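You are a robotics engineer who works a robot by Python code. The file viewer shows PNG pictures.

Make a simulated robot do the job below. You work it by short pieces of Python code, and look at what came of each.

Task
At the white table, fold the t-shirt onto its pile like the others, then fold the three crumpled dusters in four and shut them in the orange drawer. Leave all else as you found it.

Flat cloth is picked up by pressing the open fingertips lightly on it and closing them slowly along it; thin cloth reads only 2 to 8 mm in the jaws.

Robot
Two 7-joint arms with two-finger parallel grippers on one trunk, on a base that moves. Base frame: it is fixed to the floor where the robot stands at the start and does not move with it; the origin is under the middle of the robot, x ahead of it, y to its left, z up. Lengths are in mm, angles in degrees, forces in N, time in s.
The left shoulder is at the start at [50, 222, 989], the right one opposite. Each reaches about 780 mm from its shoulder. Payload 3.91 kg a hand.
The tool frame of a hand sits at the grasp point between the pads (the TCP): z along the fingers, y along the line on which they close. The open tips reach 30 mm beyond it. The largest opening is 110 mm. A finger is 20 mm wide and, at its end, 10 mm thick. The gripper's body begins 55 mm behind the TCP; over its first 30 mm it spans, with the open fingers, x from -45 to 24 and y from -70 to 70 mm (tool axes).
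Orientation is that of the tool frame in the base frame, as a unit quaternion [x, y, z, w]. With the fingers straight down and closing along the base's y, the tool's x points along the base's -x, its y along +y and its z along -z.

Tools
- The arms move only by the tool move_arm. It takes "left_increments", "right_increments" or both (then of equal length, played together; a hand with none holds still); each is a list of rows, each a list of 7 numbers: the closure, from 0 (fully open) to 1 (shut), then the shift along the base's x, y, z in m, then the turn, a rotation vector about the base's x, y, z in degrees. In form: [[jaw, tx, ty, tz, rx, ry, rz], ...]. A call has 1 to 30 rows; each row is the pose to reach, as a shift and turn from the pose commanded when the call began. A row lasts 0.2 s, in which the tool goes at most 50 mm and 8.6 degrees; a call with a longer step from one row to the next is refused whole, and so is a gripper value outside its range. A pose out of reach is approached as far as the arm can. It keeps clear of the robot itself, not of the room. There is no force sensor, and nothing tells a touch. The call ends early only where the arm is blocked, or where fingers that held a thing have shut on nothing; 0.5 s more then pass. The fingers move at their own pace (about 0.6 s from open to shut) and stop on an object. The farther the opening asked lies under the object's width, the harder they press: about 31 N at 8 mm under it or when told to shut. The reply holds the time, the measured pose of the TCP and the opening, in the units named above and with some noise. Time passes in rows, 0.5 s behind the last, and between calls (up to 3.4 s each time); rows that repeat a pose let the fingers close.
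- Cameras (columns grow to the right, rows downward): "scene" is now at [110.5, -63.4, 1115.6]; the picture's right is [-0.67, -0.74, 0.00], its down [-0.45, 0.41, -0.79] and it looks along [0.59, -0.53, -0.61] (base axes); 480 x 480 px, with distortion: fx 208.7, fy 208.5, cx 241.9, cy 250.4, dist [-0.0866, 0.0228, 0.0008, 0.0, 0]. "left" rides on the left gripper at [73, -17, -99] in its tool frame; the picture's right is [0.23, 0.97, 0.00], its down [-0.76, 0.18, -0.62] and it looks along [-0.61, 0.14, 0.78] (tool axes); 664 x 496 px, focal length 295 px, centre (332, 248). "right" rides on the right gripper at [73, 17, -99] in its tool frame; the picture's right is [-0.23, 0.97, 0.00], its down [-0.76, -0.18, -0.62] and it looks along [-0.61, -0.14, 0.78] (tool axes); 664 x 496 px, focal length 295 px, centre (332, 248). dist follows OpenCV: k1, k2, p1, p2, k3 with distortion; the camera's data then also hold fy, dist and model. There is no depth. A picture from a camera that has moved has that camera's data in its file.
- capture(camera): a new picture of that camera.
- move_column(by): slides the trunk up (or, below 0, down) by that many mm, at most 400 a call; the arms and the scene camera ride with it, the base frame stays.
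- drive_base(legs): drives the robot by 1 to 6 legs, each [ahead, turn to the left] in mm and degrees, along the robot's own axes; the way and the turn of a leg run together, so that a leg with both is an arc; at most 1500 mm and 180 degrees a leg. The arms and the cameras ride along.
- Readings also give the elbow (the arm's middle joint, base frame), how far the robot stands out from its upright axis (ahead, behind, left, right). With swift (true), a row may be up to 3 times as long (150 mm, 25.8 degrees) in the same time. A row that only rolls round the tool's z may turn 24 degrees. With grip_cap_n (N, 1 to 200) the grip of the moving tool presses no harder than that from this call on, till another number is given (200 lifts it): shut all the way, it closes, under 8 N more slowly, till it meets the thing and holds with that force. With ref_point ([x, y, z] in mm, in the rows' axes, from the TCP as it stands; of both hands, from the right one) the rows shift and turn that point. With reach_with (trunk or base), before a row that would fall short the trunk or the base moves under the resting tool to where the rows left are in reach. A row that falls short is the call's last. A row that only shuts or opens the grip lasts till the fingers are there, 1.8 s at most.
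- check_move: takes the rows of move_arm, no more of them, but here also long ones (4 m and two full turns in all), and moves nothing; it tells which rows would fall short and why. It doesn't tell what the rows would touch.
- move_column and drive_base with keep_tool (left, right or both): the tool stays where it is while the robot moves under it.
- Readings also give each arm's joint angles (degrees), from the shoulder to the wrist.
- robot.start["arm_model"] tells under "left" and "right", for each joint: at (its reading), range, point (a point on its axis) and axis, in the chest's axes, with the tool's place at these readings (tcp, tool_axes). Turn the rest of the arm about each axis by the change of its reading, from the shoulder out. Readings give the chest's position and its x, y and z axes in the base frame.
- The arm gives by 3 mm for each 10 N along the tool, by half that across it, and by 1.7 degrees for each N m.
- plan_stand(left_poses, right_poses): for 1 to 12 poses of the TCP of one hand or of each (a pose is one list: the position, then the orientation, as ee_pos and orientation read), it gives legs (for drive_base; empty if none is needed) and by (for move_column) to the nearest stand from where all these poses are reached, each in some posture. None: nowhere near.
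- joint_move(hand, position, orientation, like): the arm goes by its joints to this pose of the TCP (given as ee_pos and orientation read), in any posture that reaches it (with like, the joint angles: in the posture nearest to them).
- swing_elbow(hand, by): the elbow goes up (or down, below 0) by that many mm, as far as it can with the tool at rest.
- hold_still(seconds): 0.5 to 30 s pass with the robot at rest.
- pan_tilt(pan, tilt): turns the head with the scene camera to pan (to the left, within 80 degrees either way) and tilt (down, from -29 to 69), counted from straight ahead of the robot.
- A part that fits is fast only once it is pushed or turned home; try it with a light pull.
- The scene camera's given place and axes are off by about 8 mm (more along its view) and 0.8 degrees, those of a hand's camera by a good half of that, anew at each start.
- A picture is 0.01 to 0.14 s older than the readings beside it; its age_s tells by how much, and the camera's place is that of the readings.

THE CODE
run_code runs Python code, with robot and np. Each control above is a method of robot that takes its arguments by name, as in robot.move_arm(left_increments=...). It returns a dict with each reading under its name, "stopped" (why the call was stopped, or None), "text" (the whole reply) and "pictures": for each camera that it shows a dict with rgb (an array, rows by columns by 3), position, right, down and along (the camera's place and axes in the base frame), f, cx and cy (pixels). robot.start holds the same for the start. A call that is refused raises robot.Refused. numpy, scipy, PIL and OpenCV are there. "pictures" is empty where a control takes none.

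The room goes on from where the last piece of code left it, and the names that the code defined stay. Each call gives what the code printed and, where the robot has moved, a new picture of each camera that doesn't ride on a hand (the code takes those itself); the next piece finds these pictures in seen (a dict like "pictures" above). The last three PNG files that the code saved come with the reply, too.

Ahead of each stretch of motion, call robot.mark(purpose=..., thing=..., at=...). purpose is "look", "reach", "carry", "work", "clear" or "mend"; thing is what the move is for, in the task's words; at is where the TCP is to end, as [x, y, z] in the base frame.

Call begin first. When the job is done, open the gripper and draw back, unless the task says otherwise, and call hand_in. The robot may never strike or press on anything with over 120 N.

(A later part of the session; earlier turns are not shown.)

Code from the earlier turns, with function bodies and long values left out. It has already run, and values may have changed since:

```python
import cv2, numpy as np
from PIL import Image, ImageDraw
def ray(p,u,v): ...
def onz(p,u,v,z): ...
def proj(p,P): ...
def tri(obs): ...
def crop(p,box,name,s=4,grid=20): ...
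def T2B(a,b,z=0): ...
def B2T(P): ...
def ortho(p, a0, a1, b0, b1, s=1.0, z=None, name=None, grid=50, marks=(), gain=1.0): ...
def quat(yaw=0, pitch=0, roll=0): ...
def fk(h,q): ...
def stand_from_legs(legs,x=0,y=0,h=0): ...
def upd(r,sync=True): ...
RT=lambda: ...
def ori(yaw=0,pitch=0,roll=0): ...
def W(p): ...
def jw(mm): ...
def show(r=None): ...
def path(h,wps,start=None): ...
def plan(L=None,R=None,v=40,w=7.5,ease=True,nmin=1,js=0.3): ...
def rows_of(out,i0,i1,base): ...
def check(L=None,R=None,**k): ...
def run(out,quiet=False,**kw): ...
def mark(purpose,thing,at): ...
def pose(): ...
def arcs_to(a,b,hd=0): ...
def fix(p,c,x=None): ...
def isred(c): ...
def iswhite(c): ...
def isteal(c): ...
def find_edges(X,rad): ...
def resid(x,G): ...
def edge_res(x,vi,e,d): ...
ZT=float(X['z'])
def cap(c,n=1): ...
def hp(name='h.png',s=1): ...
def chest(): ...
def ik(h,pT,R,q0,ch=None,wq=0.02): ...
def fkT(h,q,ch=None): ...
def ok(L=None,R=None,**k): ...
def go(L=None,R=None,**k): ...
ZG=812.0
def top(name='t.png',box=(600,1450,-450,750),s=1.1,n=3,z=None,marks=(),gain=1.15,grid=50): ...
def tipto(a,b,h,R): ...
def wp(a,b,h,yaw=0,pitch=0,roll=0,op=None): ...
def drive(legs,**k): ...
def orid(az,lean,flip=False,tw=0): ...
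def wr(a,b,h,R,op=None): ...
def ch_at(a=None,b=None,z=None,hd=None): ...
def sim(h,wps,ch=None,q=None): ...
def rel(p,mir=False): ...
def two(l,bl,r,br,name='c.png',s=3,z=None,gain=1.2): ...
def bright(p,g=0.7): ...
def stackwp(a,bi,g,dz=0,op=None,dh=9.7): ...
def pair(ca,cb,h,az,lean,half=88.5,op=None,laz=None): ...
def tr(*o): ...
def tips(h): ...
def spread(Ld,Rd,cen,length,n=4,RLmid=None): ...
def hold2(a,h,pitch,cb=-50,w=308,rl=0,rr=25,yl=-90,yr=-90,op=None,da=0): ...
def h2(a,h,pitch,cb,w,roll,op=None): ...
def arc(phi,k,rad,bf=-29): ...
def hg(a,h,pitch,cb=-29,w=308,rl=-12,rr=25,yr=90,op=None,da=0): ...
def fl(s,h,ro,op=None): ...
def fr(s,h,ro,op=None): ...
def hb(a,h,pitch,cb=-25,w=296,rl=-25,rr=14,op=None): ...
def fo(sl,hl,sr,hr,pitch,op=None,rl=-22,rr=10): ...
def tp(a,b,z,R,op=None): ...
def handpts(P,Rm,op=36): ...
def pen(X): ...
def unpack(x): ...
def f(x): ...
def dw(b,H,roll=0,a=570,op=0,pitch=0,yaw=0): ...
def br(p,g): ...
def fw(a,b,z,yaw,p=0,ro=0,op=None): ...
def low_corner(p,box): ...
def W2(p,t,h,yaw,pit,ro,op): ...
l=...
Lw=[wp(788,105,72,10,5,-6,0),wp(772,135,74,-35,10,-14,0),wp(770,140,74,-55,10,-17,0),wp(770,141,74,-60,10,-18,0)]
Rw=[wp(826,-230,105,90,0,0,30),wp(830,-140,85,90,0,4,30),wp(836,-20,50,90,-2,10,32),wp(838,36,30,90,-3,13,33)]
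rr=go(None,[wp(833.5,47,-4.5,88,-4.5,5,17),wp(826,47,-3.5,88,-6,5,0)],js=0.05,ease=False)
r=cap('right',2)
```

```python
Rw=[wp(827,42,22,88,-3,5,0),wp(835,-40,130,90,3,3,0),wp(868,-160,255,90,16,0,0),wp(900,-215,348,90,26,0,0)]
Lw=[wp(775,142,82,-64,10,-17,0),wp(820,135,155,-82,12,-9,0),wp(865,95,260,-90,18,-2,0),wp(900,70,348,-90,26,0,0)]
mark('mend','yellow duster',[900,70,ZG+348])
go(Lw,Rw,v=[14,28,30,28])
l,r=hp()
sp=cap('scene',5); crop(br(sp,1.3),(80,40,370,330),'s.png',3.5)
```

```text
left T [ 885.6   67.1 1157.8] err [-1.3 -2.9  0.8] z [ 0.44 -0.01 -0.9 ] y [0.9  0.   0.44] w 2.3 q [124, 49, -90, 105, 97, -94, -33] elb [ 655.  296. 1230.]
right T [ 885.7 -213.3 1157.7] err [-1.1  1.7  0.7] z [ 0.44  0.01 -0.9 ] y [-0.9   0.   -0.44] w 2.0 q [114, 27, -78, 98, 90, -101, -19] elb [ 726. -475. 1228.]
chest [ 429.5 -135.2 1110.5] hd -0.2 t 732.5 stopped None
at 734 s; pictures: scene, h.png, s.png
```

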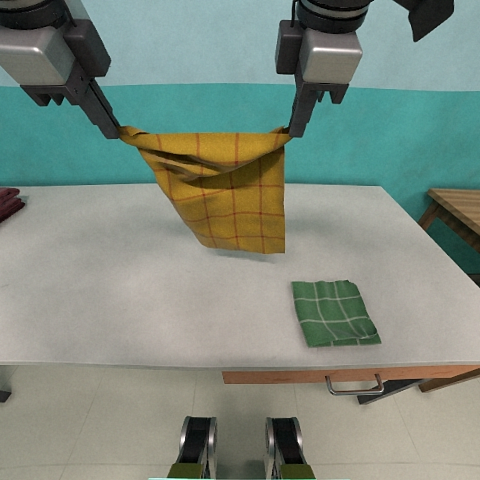

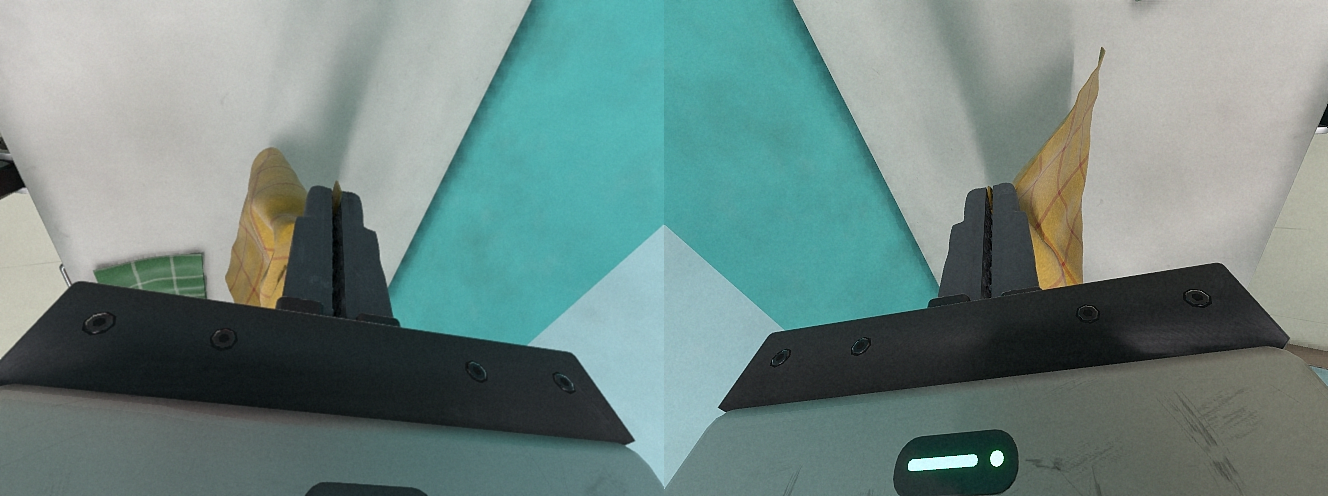

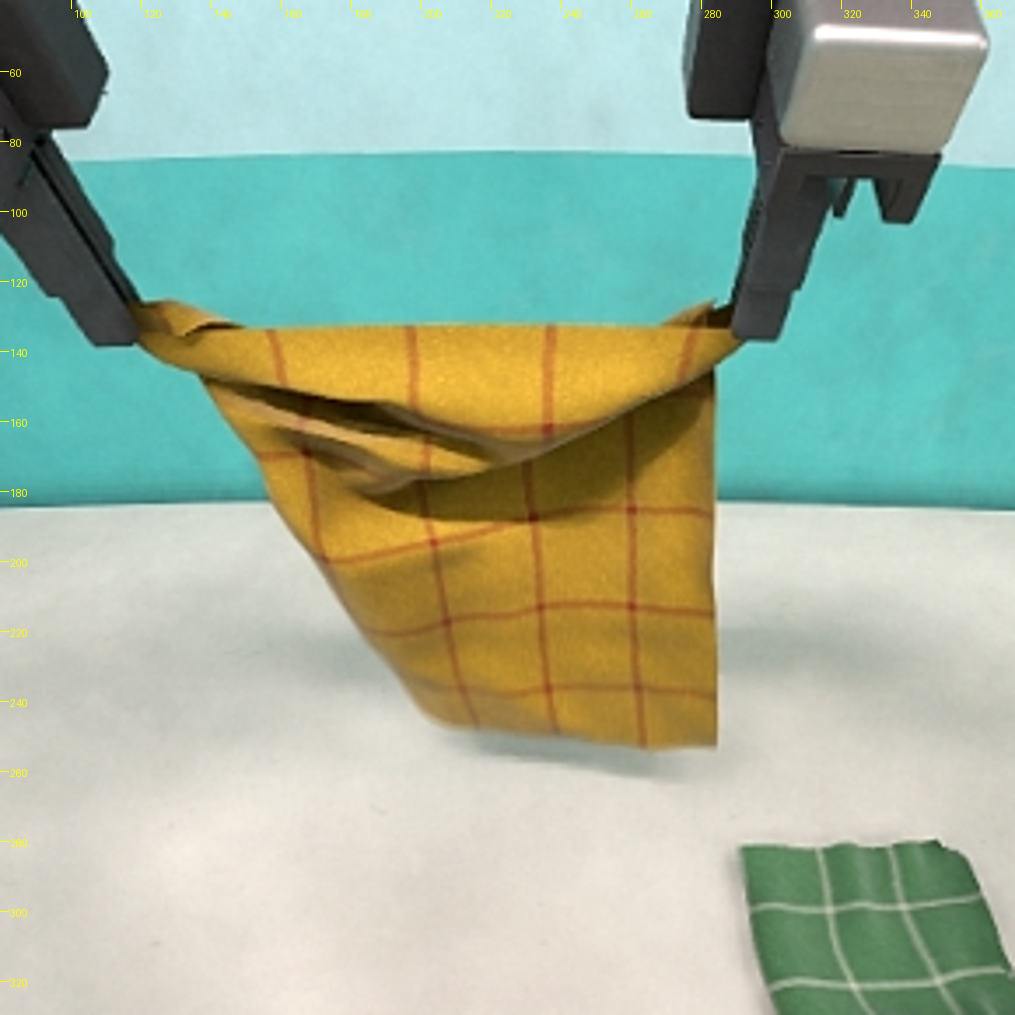

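```python
l=cap('left',3); r=cap('right',3); sp=cap('scene',10)
crop(br(l,1.6),(200,120,400,330),'a.png',5); crop(br(r,1.6),(290,30,470,310),'b.png',4)
crop(br(sp,1.5),(100,110,310,265),'s.png',6.5)
```

```text
at 735 s; pictures: a.png, b.png, s.png
```

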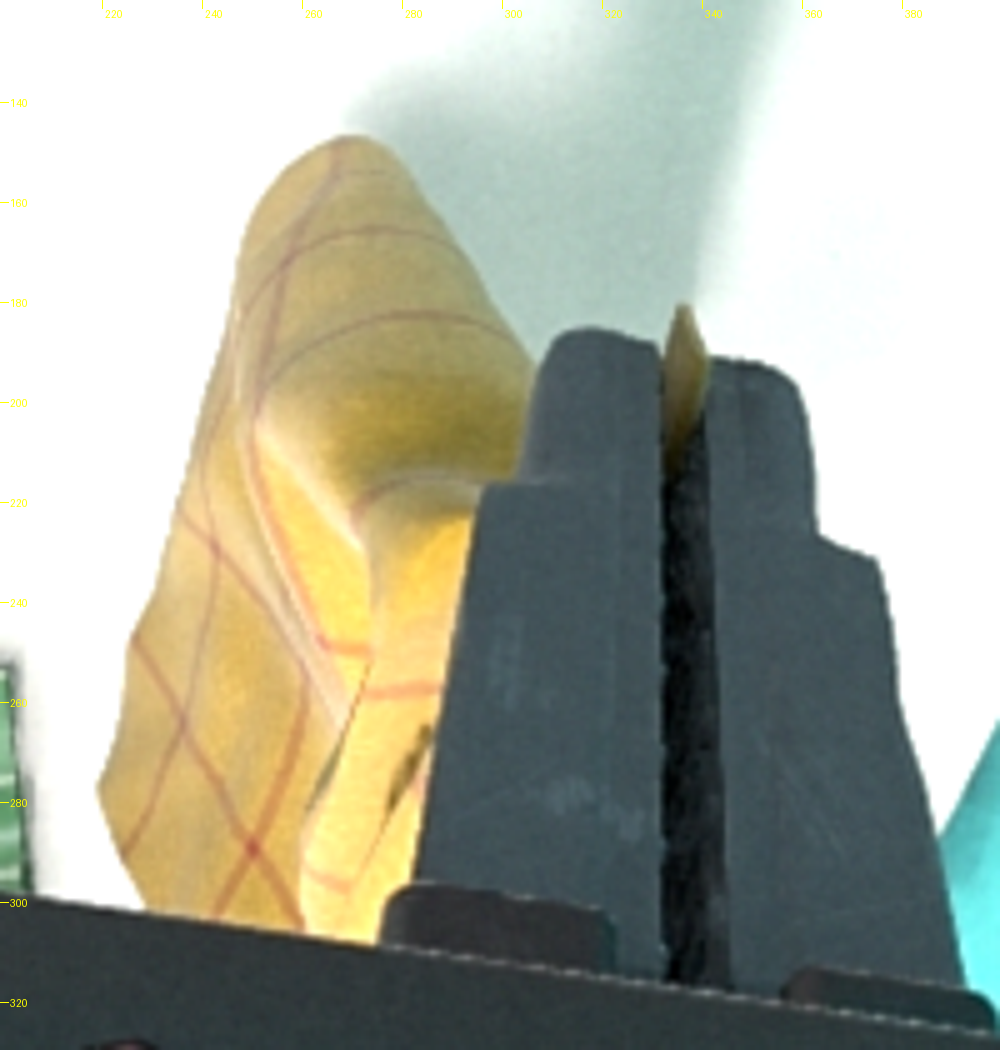

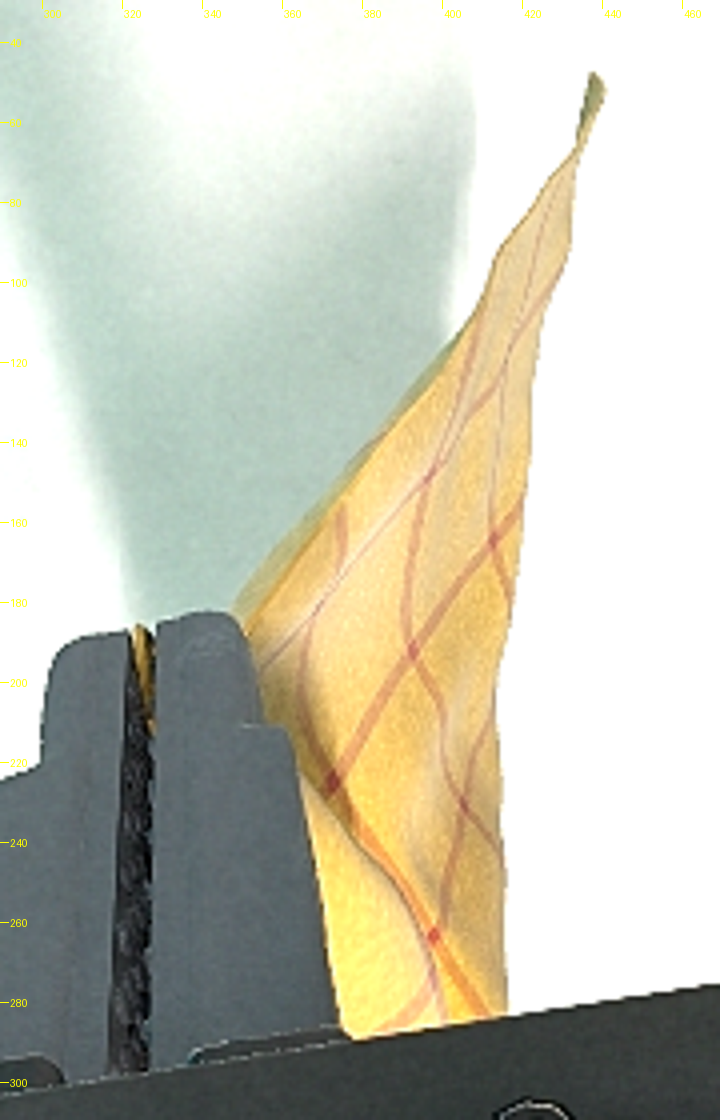

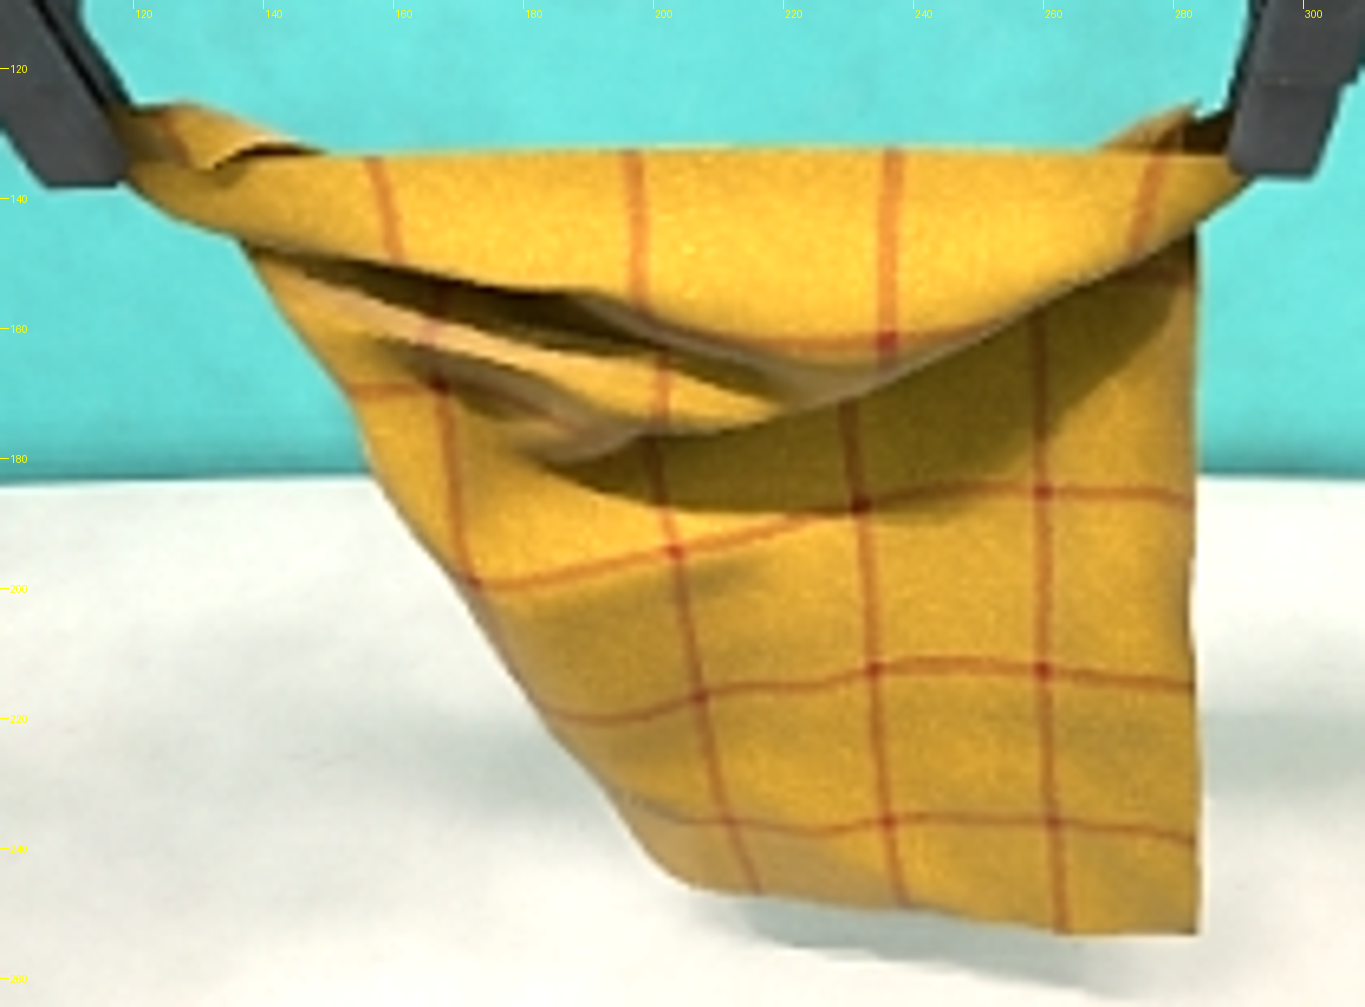

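```python
mark('mend','yellow duster',[900,50,ZG+348])
go([wp(900,50,348,-90,18,0,0)],[wp(900,-200,348,90,18,0,0)],v=20,ease=False)
l=cap('left',1); r=cap('right',1); sp=cap('scene',6)
crop(br(l,1.6),(160,20,400,330),'a.png',3.5); crop(br(r,1.6),(290,30,490,310),'b.png',3.5)
crop(br(sp,1.5),(100,110,320,280),'s.png',6)
```

```text
left T [ 889.7   49.4 1158.3] err [-1.  -0.6 -0.2] z [ 0.31  0.   -0.95] y [ 0.95 -0.    0.31] w 2.3 q [124, 42, -90, 96, 102, -99, -35] elb [ 676.  271. 1239.]
right T [ 889.8 -200.4 1158.9] err [-1.  -0.4  0.4] z [ 0.31 -0.   -0.95] y [-0.95  0.   -0.31] w 2.0 q [116, 22, -80, 88, 97, -103, -22] elb [ 733. -451. 1236.]
chest [ 429.3 -135.2 1109.9] hd -0.2 t 735.4 stopped None
at 737 s; pictures: scene, a.png, b.png, s.png
```

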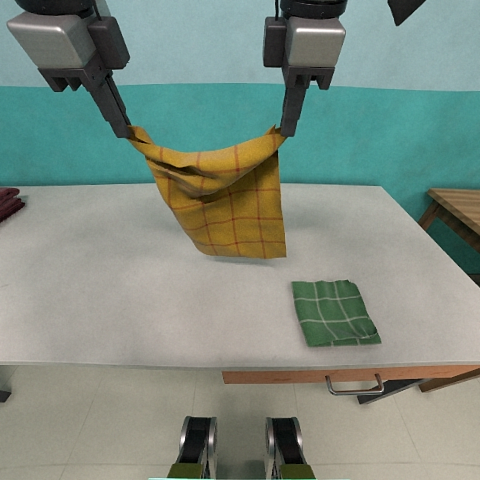

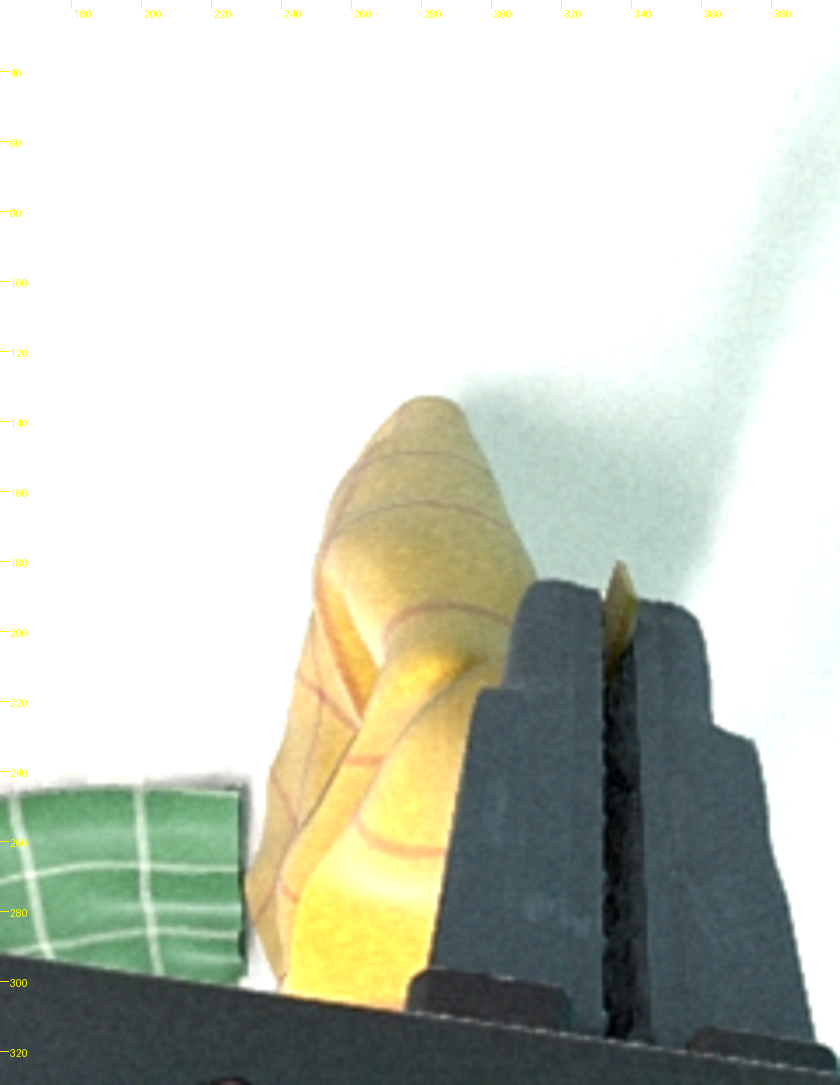

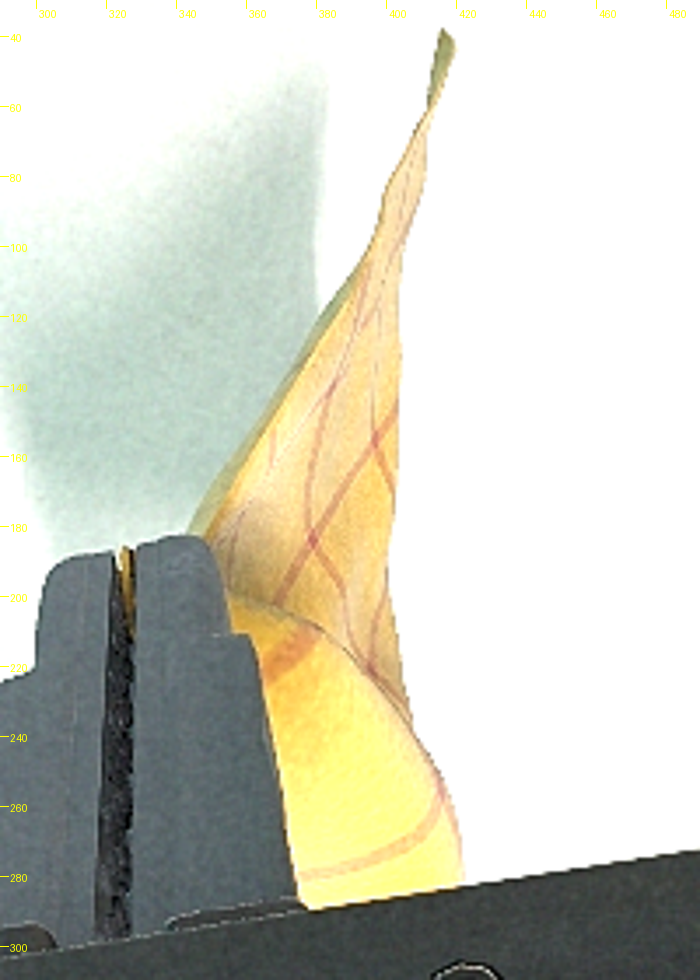

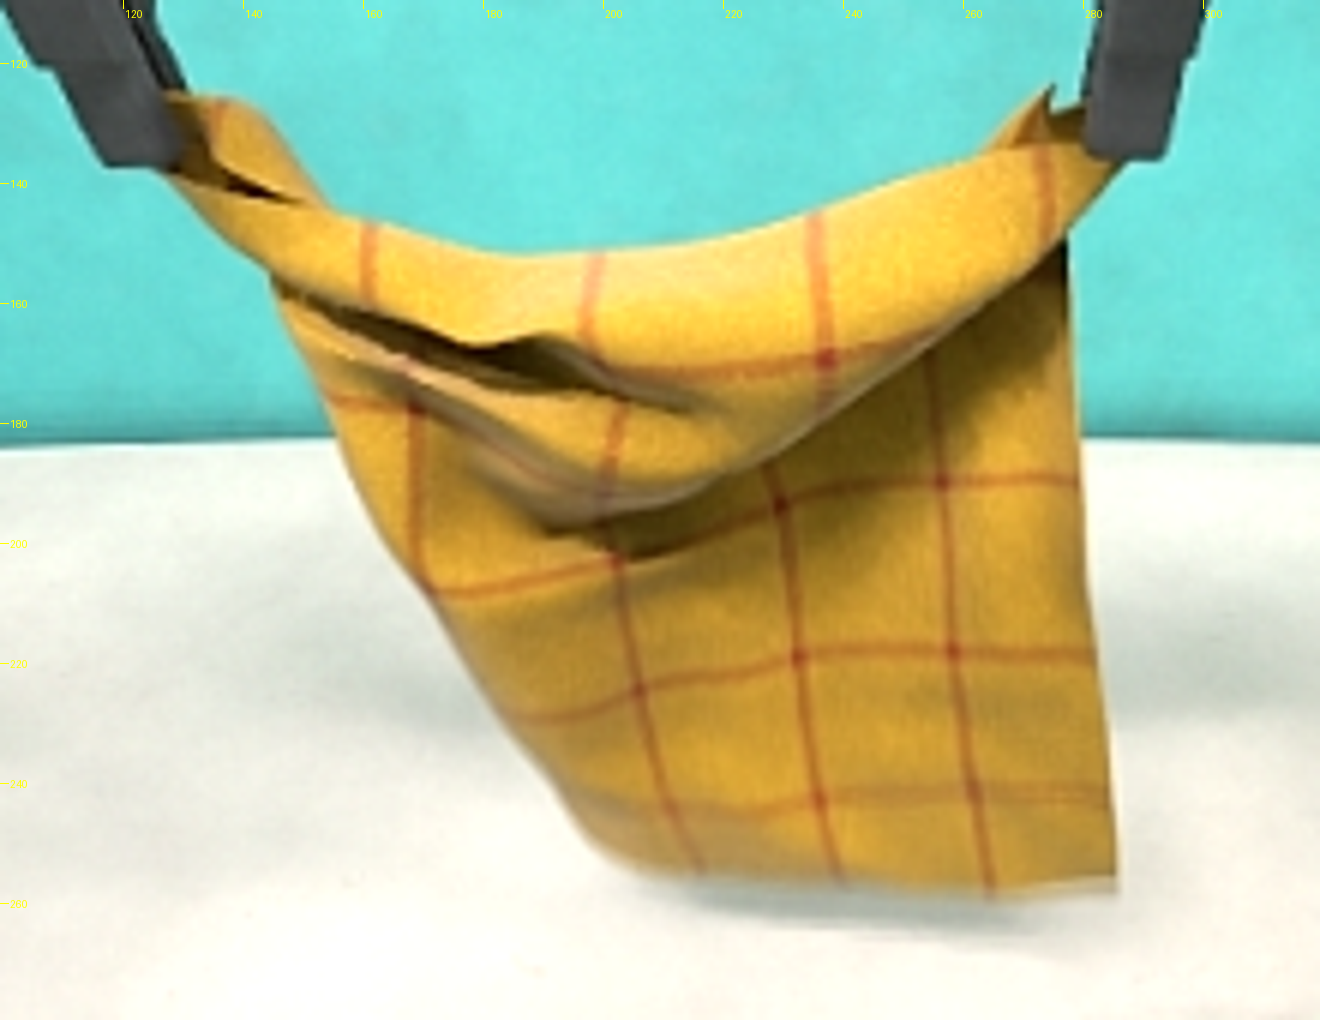

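```python
mark('mend','yellow duster',[900,50,ZG+348])
sim('left',[wp(900,50,348,-30,18,0,0),wp(900,50,348,30,18,0,0),wp(900,50,348,100,18,0,0)])
go([wp(900,50,348,10,18,0,0)],None,w=12 if False else 8,ease=False)
l=cap('left',1); sp=cap('scene',6)
Image.fromarray(br(l,1.4)['rgb']).resize((1328,992),Image.BICUBIC).save('a.png')
crop(br(sp,1.5),(100,110,320,280),'s.png',6)
```

```text
left [ 891.   50. 1159.] [126  42 -95  96 104 -96  24] err 0.0 elb [ 670.  271. 1248.] wr [ 832.   50. 1339.]
left [ 891.   50. 1159.] [130  42 -99  96 107 -94  84] err 0.0 elb [ 663.  270. 1258.] wr [ 832.   50. 1339.]
left [ 891.   50. 1159.] [ 135   41 -106   96  110  -90  152] err 0.0 elb [ 654.  267. 1273.] wr [ 832.   50. 1339.]
left T [ 890.7   50.2 1158.4] err [-0.   0.2 -0.1] z [ 0.31  0.   -0.95] y [-0.16  0.99 -0.05] w 2.3 q [129, 42, -98, 96, 106, -95, 64] elb [ 666.  269. 1255.]
right T [ 889.9 -200.  1158.2] err [-0.8  0.  -0.3] z [ 0.31 -0.   -0.95] y [-0.95  0.   -0.31] w 2.0 q [116, 22, -80, 88, 97, -103, -22] elb [ 733. -451. 1235.]
chest [ 429.5 -135.1 1109.2] hd -0.2 t 740.5 stopped None
at 741 s; pictures: scene, a.png, s.png
```

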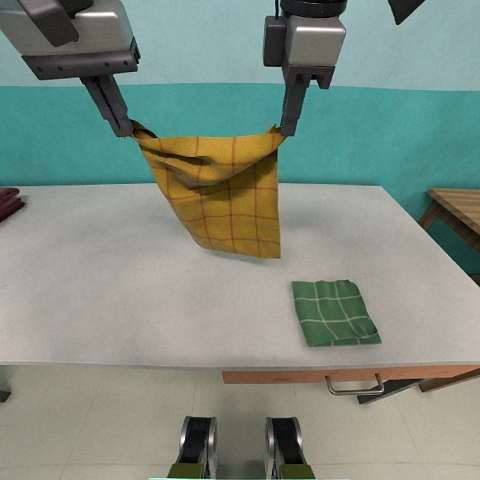

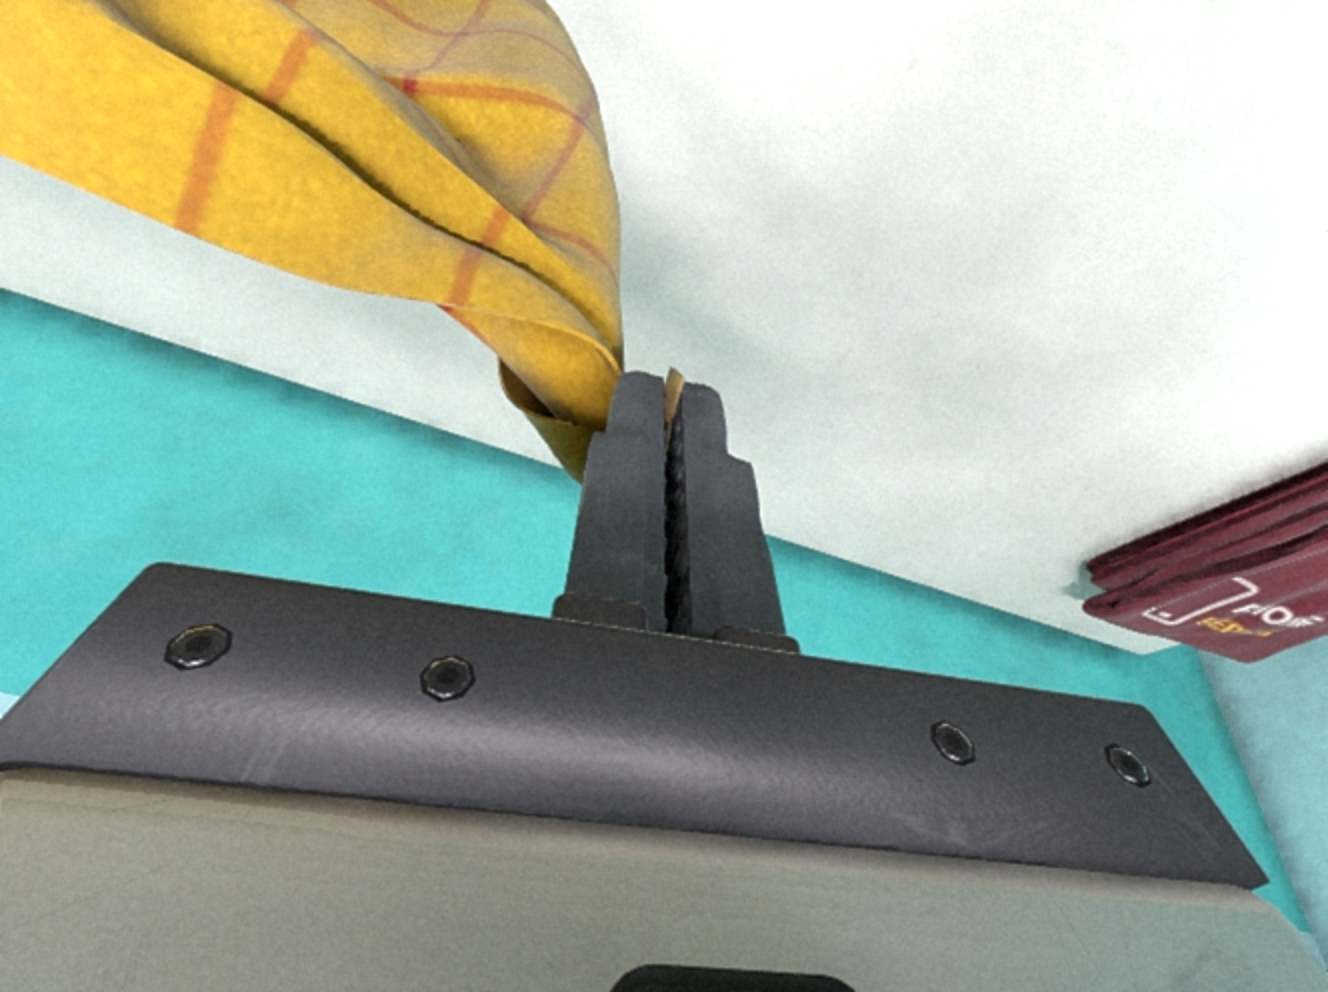

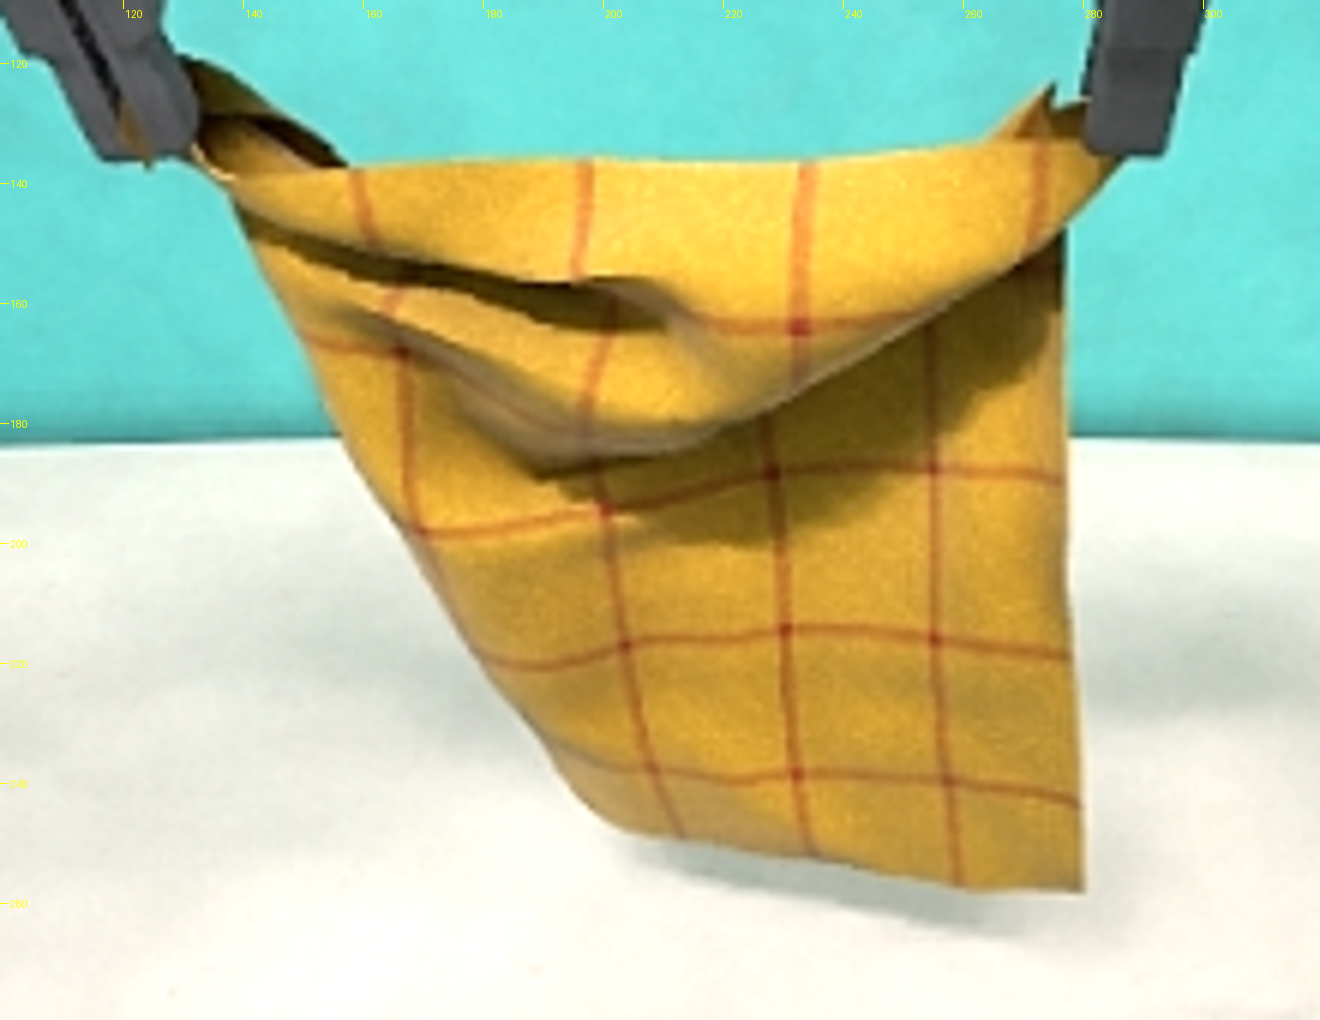

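```python
pts=[(1020,315,38,-60),(995,275,35,-90),(935,245,29,-90),(870,195,23,-90),(795,118,18,-90),(738,58,16,-90),(706,18,16,-90)]
Lw=[wp(a,58,h,y,p,0,0) for a,h,p,y in pts]; Rw=[wp(a,-200,h,90,p,0,0) for a,h,p,y in pts]
mark('mend','yellow duster',[706,58,ZG+18])
go(Lw,Rw,v=[26,20,22,24,24,22,16],quiet=True)
mark('clear','yellow duster',[860,60,ZG+110])
Lw=[wp(698,58,22,-90,14,0,30),wp(702,60,60,-90,8,0,32),wp(880,60,120,-90,0,0,32)]
Rw=[wp(698,-200,22,90,14,0,30),wp(702,-200,60,90,8,0,32),wp(880,-215,120,90,0,0,32)]
go(Lw,Rw,v=[10,22,40],js=0.15)
l,r=hp()
sp=top(box=(640,1080,-330,170),s=2.2,n=6)
```

```text
Traceback (most recent call last):
  File "code281", line 4, in <module>
    go(Lw,Rw,v=[26,20,22,24,24,22,16],quiet=True)
    ~~^^^^^^^^^^^^^^^^^^^^^^^^^^^^^^^^^^^^^^^^^^^
  File "code14", line 10, in go
    ok(L,R,**k); return _go(L,R,**k)
    ~~^^^^^^^^^
  File "code14", line 7, in ok
    if 'every row is in reach' not in r['text']: raise RuntimeError('CHECK: '+r['text'])
                                                 ^^^^^^^^^^^^^^^^^^^^^^^^^^^^^^^^^^^^^^^
RuntimeError: CHECK: left hand would fall short: row 26, 27, 28, 29, 30 (row 26: joint 4 at its end (1 is at the shoulder); short by 22.0 mm and 0.0 degrees; the last pose is in reach with the trunk moved by 50.0 mm; with reach_with the robot looks for a place from which the rows are in reach)
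at 741 s; pictures: scene
```

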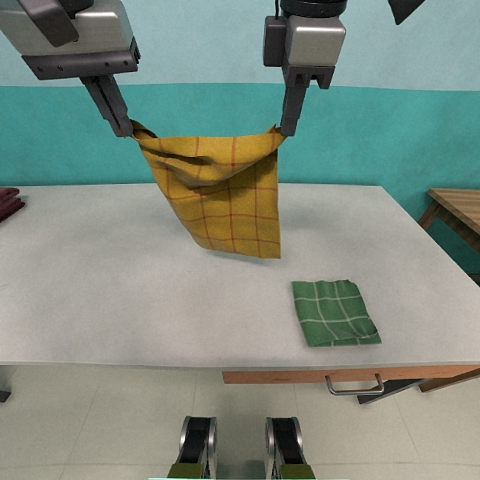

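```python
show()
p=cap('scene',3)
crop(p,(0,0,480,480),'s.png',2)
```

```text
left T [ 890.7   50.2 1158.4] err [-0.   0.2 -0.1] z [ 0.31  0.   -0.95] y [-0.16  0.99 -0.05] w 2.3 q [129, 42, -98, 96, 106, -95, 64] elb [ 666.  269. 1255.]
right T [ 889.9 -200.  1158.2] err [-0.8  0.  -0.3] z [ 0.31 -0.   -0.95] y [-0.95  0.   -0.31] w 2.0 q [116, 22, -80, 88, 97, -103, -22] elb [ 733. -451. 1235.]
chest [ 429.5 -135.1 1109.2] hd -0.2 t 740.5 stopped None
at 741 s; pictures: s.png
```

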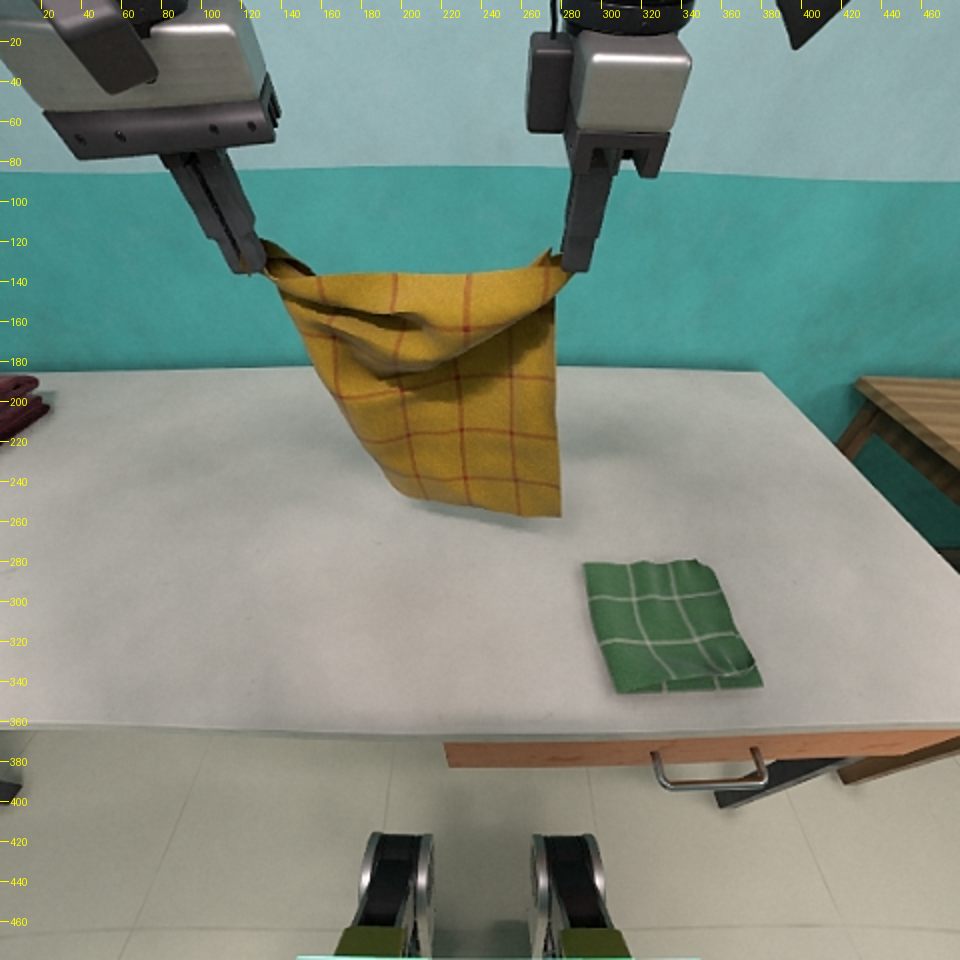

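```python
l,r=hp('h.png')
```

```text
at 741 s; pictures: h.png
```

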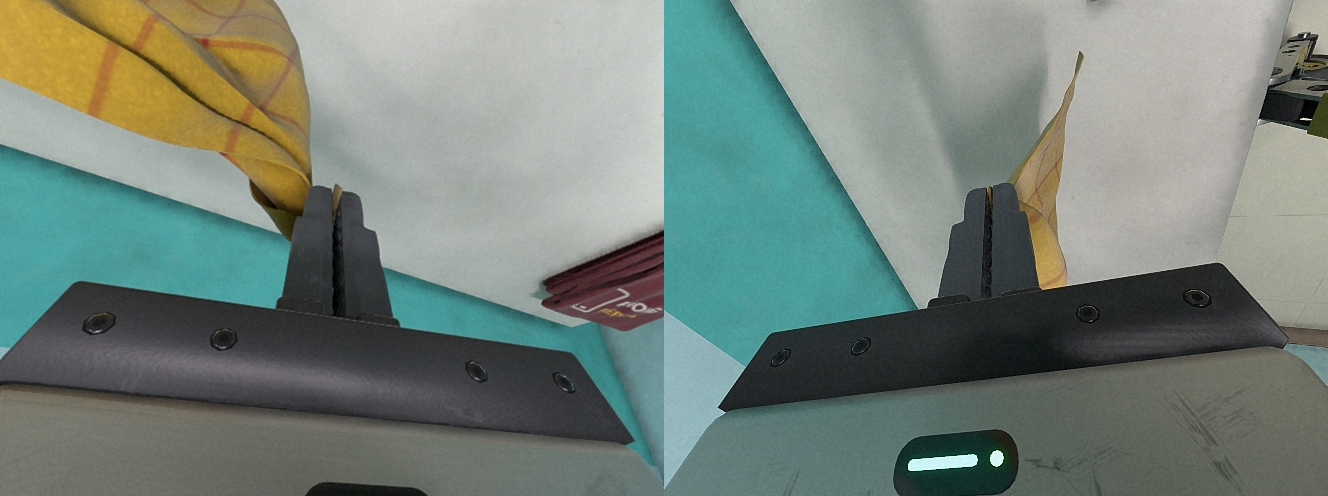

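```python
pth=[(1020,315,38,-20),(995,275,34,-45),(935,245,26,-70),(870,195,16,-85),(795,118,6,-90),(745,58,0,-90),(722,18,-2,-90)]
L=[wp(a,56,h,y,p) for a,h,p,y in pth]
R=[wp(a,-200,h,90,p) for a,h,p,y in pth]
sim('left',L); sim('right',R)
try:
    ok(L,R,v=30); print('ok')
except Exception as e: print(e)
```

```text
left [1002.   56. 1121.] [ 121   40 -104   92   84  -72   33] err 0.0 elb [ 688.  264. 1230.] wr [ 885.   56. 1270.]
left [ 978.   56. 1082.] [ 120   43 -106   98   84  -72   12] err 0.0 elb [ 684.  274. 1221.] wr [ 872.   56. 1239.]
left [ 922.   56. 1054.] [ 121   47 -107  108   89  -77   -9] err 0.0 elb [ 670.  290. 1216.] wr [ 838.   56. 1225.]
left [ 862.   56. 1006.] [ 119   51 -108  117   94  -79  -20] err 0.0 elb [ 662.  304. 1202.] wr [ 809.   56. 1188.]
left [792.  56. 930.] [ 113   54 -114  128   92  -76  -18] err 0.0 elb [ 660.  316. 1175.] wr [ 772.   56. 1119.]
left [745.  56. 870.] [ 105   54 -119  133   86  -72  -13] err 0.0 elb [ 664.  318. 1150.] wr [ 745.   56. 1060.]
left [723.  56. 830.] [ 100   54 -122  134   79  -69  -10] err 0.0 elb [ 670.  316. 1130.] wr [ 730.   56. 1020.]
right [1002. -200. 1121.] [110  21 -88  83  74 -84 -27] err 0.0 elb [ 746. -446. 1209.] wr [ 885. -200. 1270.]
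right [ 978. -200. 1082.] [108  23 -89  90  75 -85 -23] err 0.0 elb [ 747. -456. 1195.] wr [ 872. -200. 1239.]
right [ 922. -200. 1054.] [107  26 -88  99  81 -89 -17] err 0.0 elb [ 743. -470. 1188.] wr [ 839. -200. 1225.]
right [ 862. -200. 1006.] [103  28 -89 109  87 -90 -10] err 0.0 elb [ 744. -481. 1170.] wr [ 809. -200. 1188.]
right [ 792. -200.  930.] [ 95  29 -93 119  88 -87  -1] err 0.0 elb [ 746. -487. 1132.] wr [ 772. -200. 1119.]
right [ 745. -200.  870.] [ 88  29 -98 123  83 -83   4] err 0.0 elb [ 748. -486. 1097.] wr [ 745. -200. 1060.]
right [ 723. -200.  830.] [  83   29 -102  124   78  -80    7] err 0.0 elb [ 747. -483. 1072.] wr [ 730. -200. 1020.]
ok
at 741 s; pictures: scene
```

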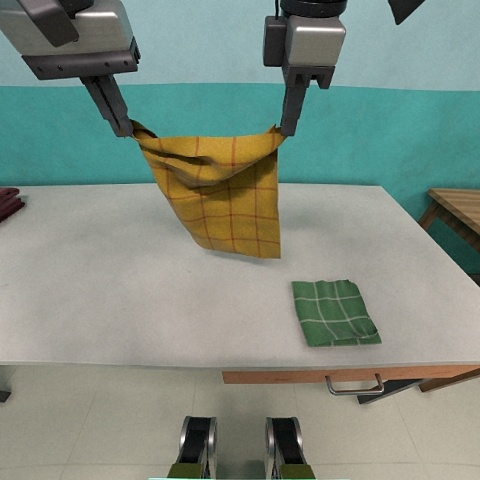

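```python
mark('work','yellow duster',[745,56,870])
go(L[:-1],R[:-1],v=28)
p=top(box=(650,1150,-450,250),s=1.3)
```

```text
left T [744.5  55.8 870.9] err [-0.5 -0.2  0.9] z [-0.  0. -1.] y [ 1.  0. -0.] w 2.3 q [104, 55, -117, 133, 85, -73, -13] elb [ 663.  319. 1145.]
right T [ 744.6 -199.9  870.2] err [-0.4  0.1  0.2] z [-0.  0. -1.] y [-1.  0.  0.] w 2.0 q [87, 29, -97, 123, 83, -84, 4] elb [ 746. -487. 1092.]
chest [ 429.4 -135.1 1109. ] hd -0.2 t 746.2 stopped None
at 746 s; pictures: scene, t.png
```

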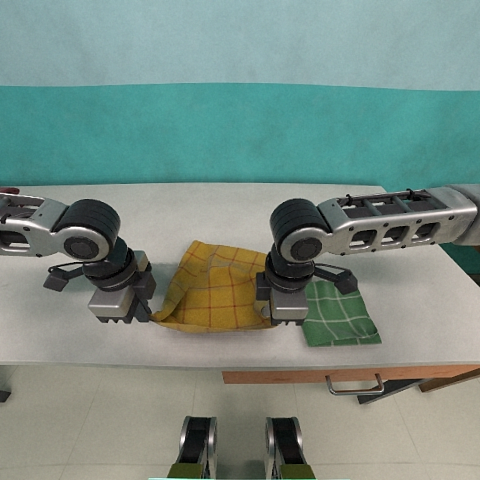

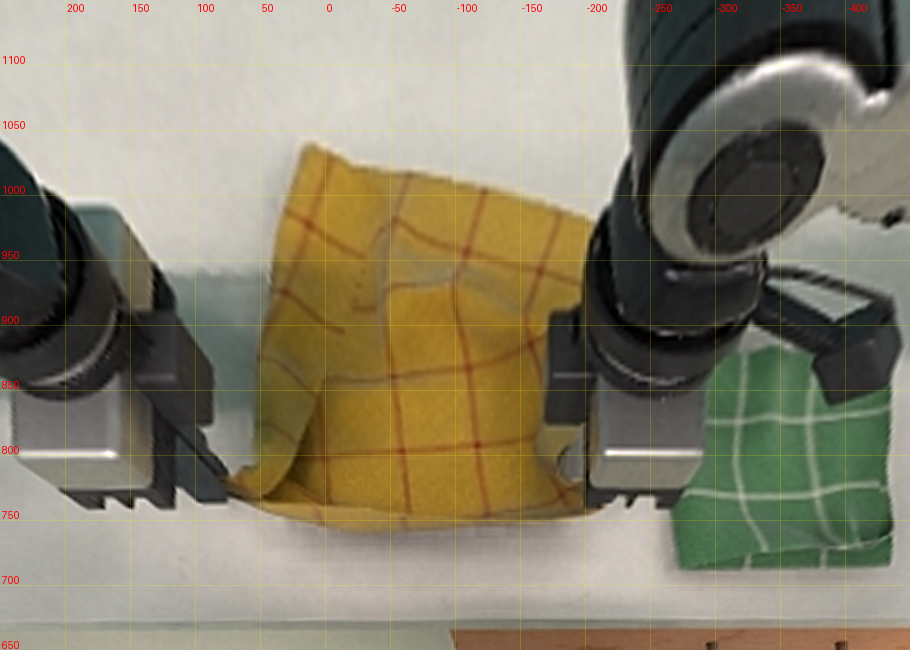

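```python
l,r=hp('h.png')
two(l,(680,1100,-280,120),r,(680,1100,-280,120),s=1.6)
```

```text
at 746 s; pictures: a.png, b.png, c.png
```

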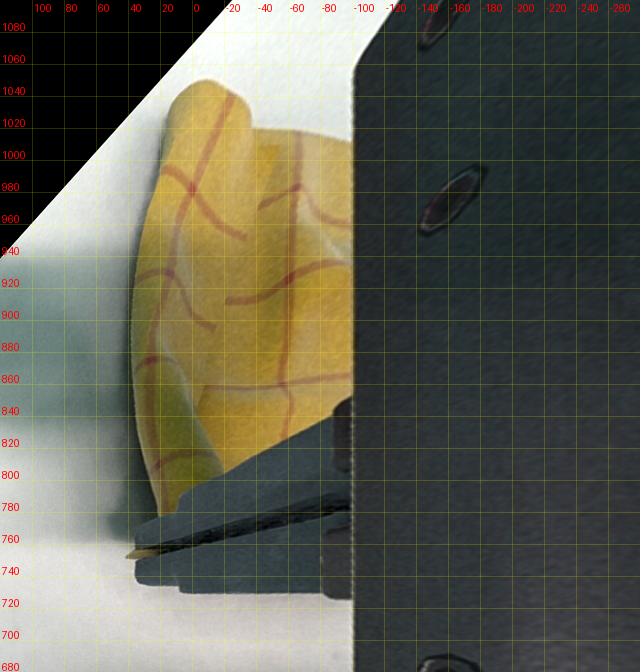

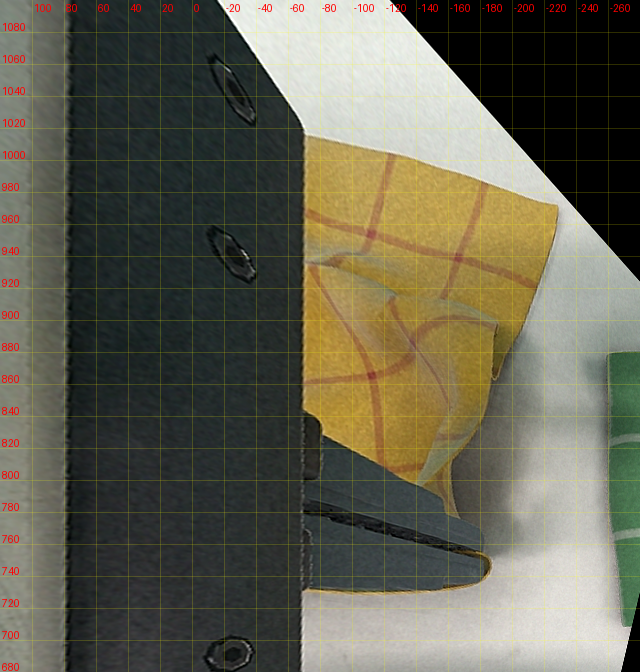

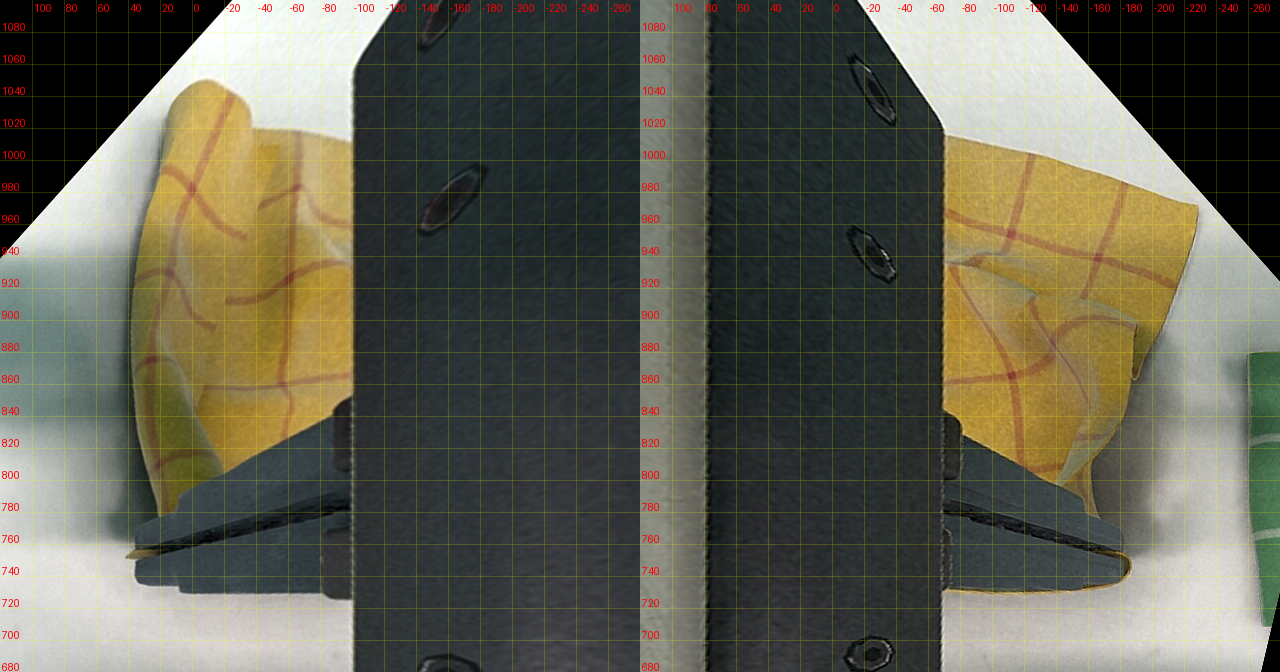

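```python
im=Image.fromarray(np.hstack([l['rgb'],r['rgb']])); im.save('h.png')
crop(l,(60,0,420,300),'cl.png',3); crop(r,(240,0,600,300),'cr.png',3)
```

```text
at 746 s; pictures: h.png, cl.png, cr.png
```

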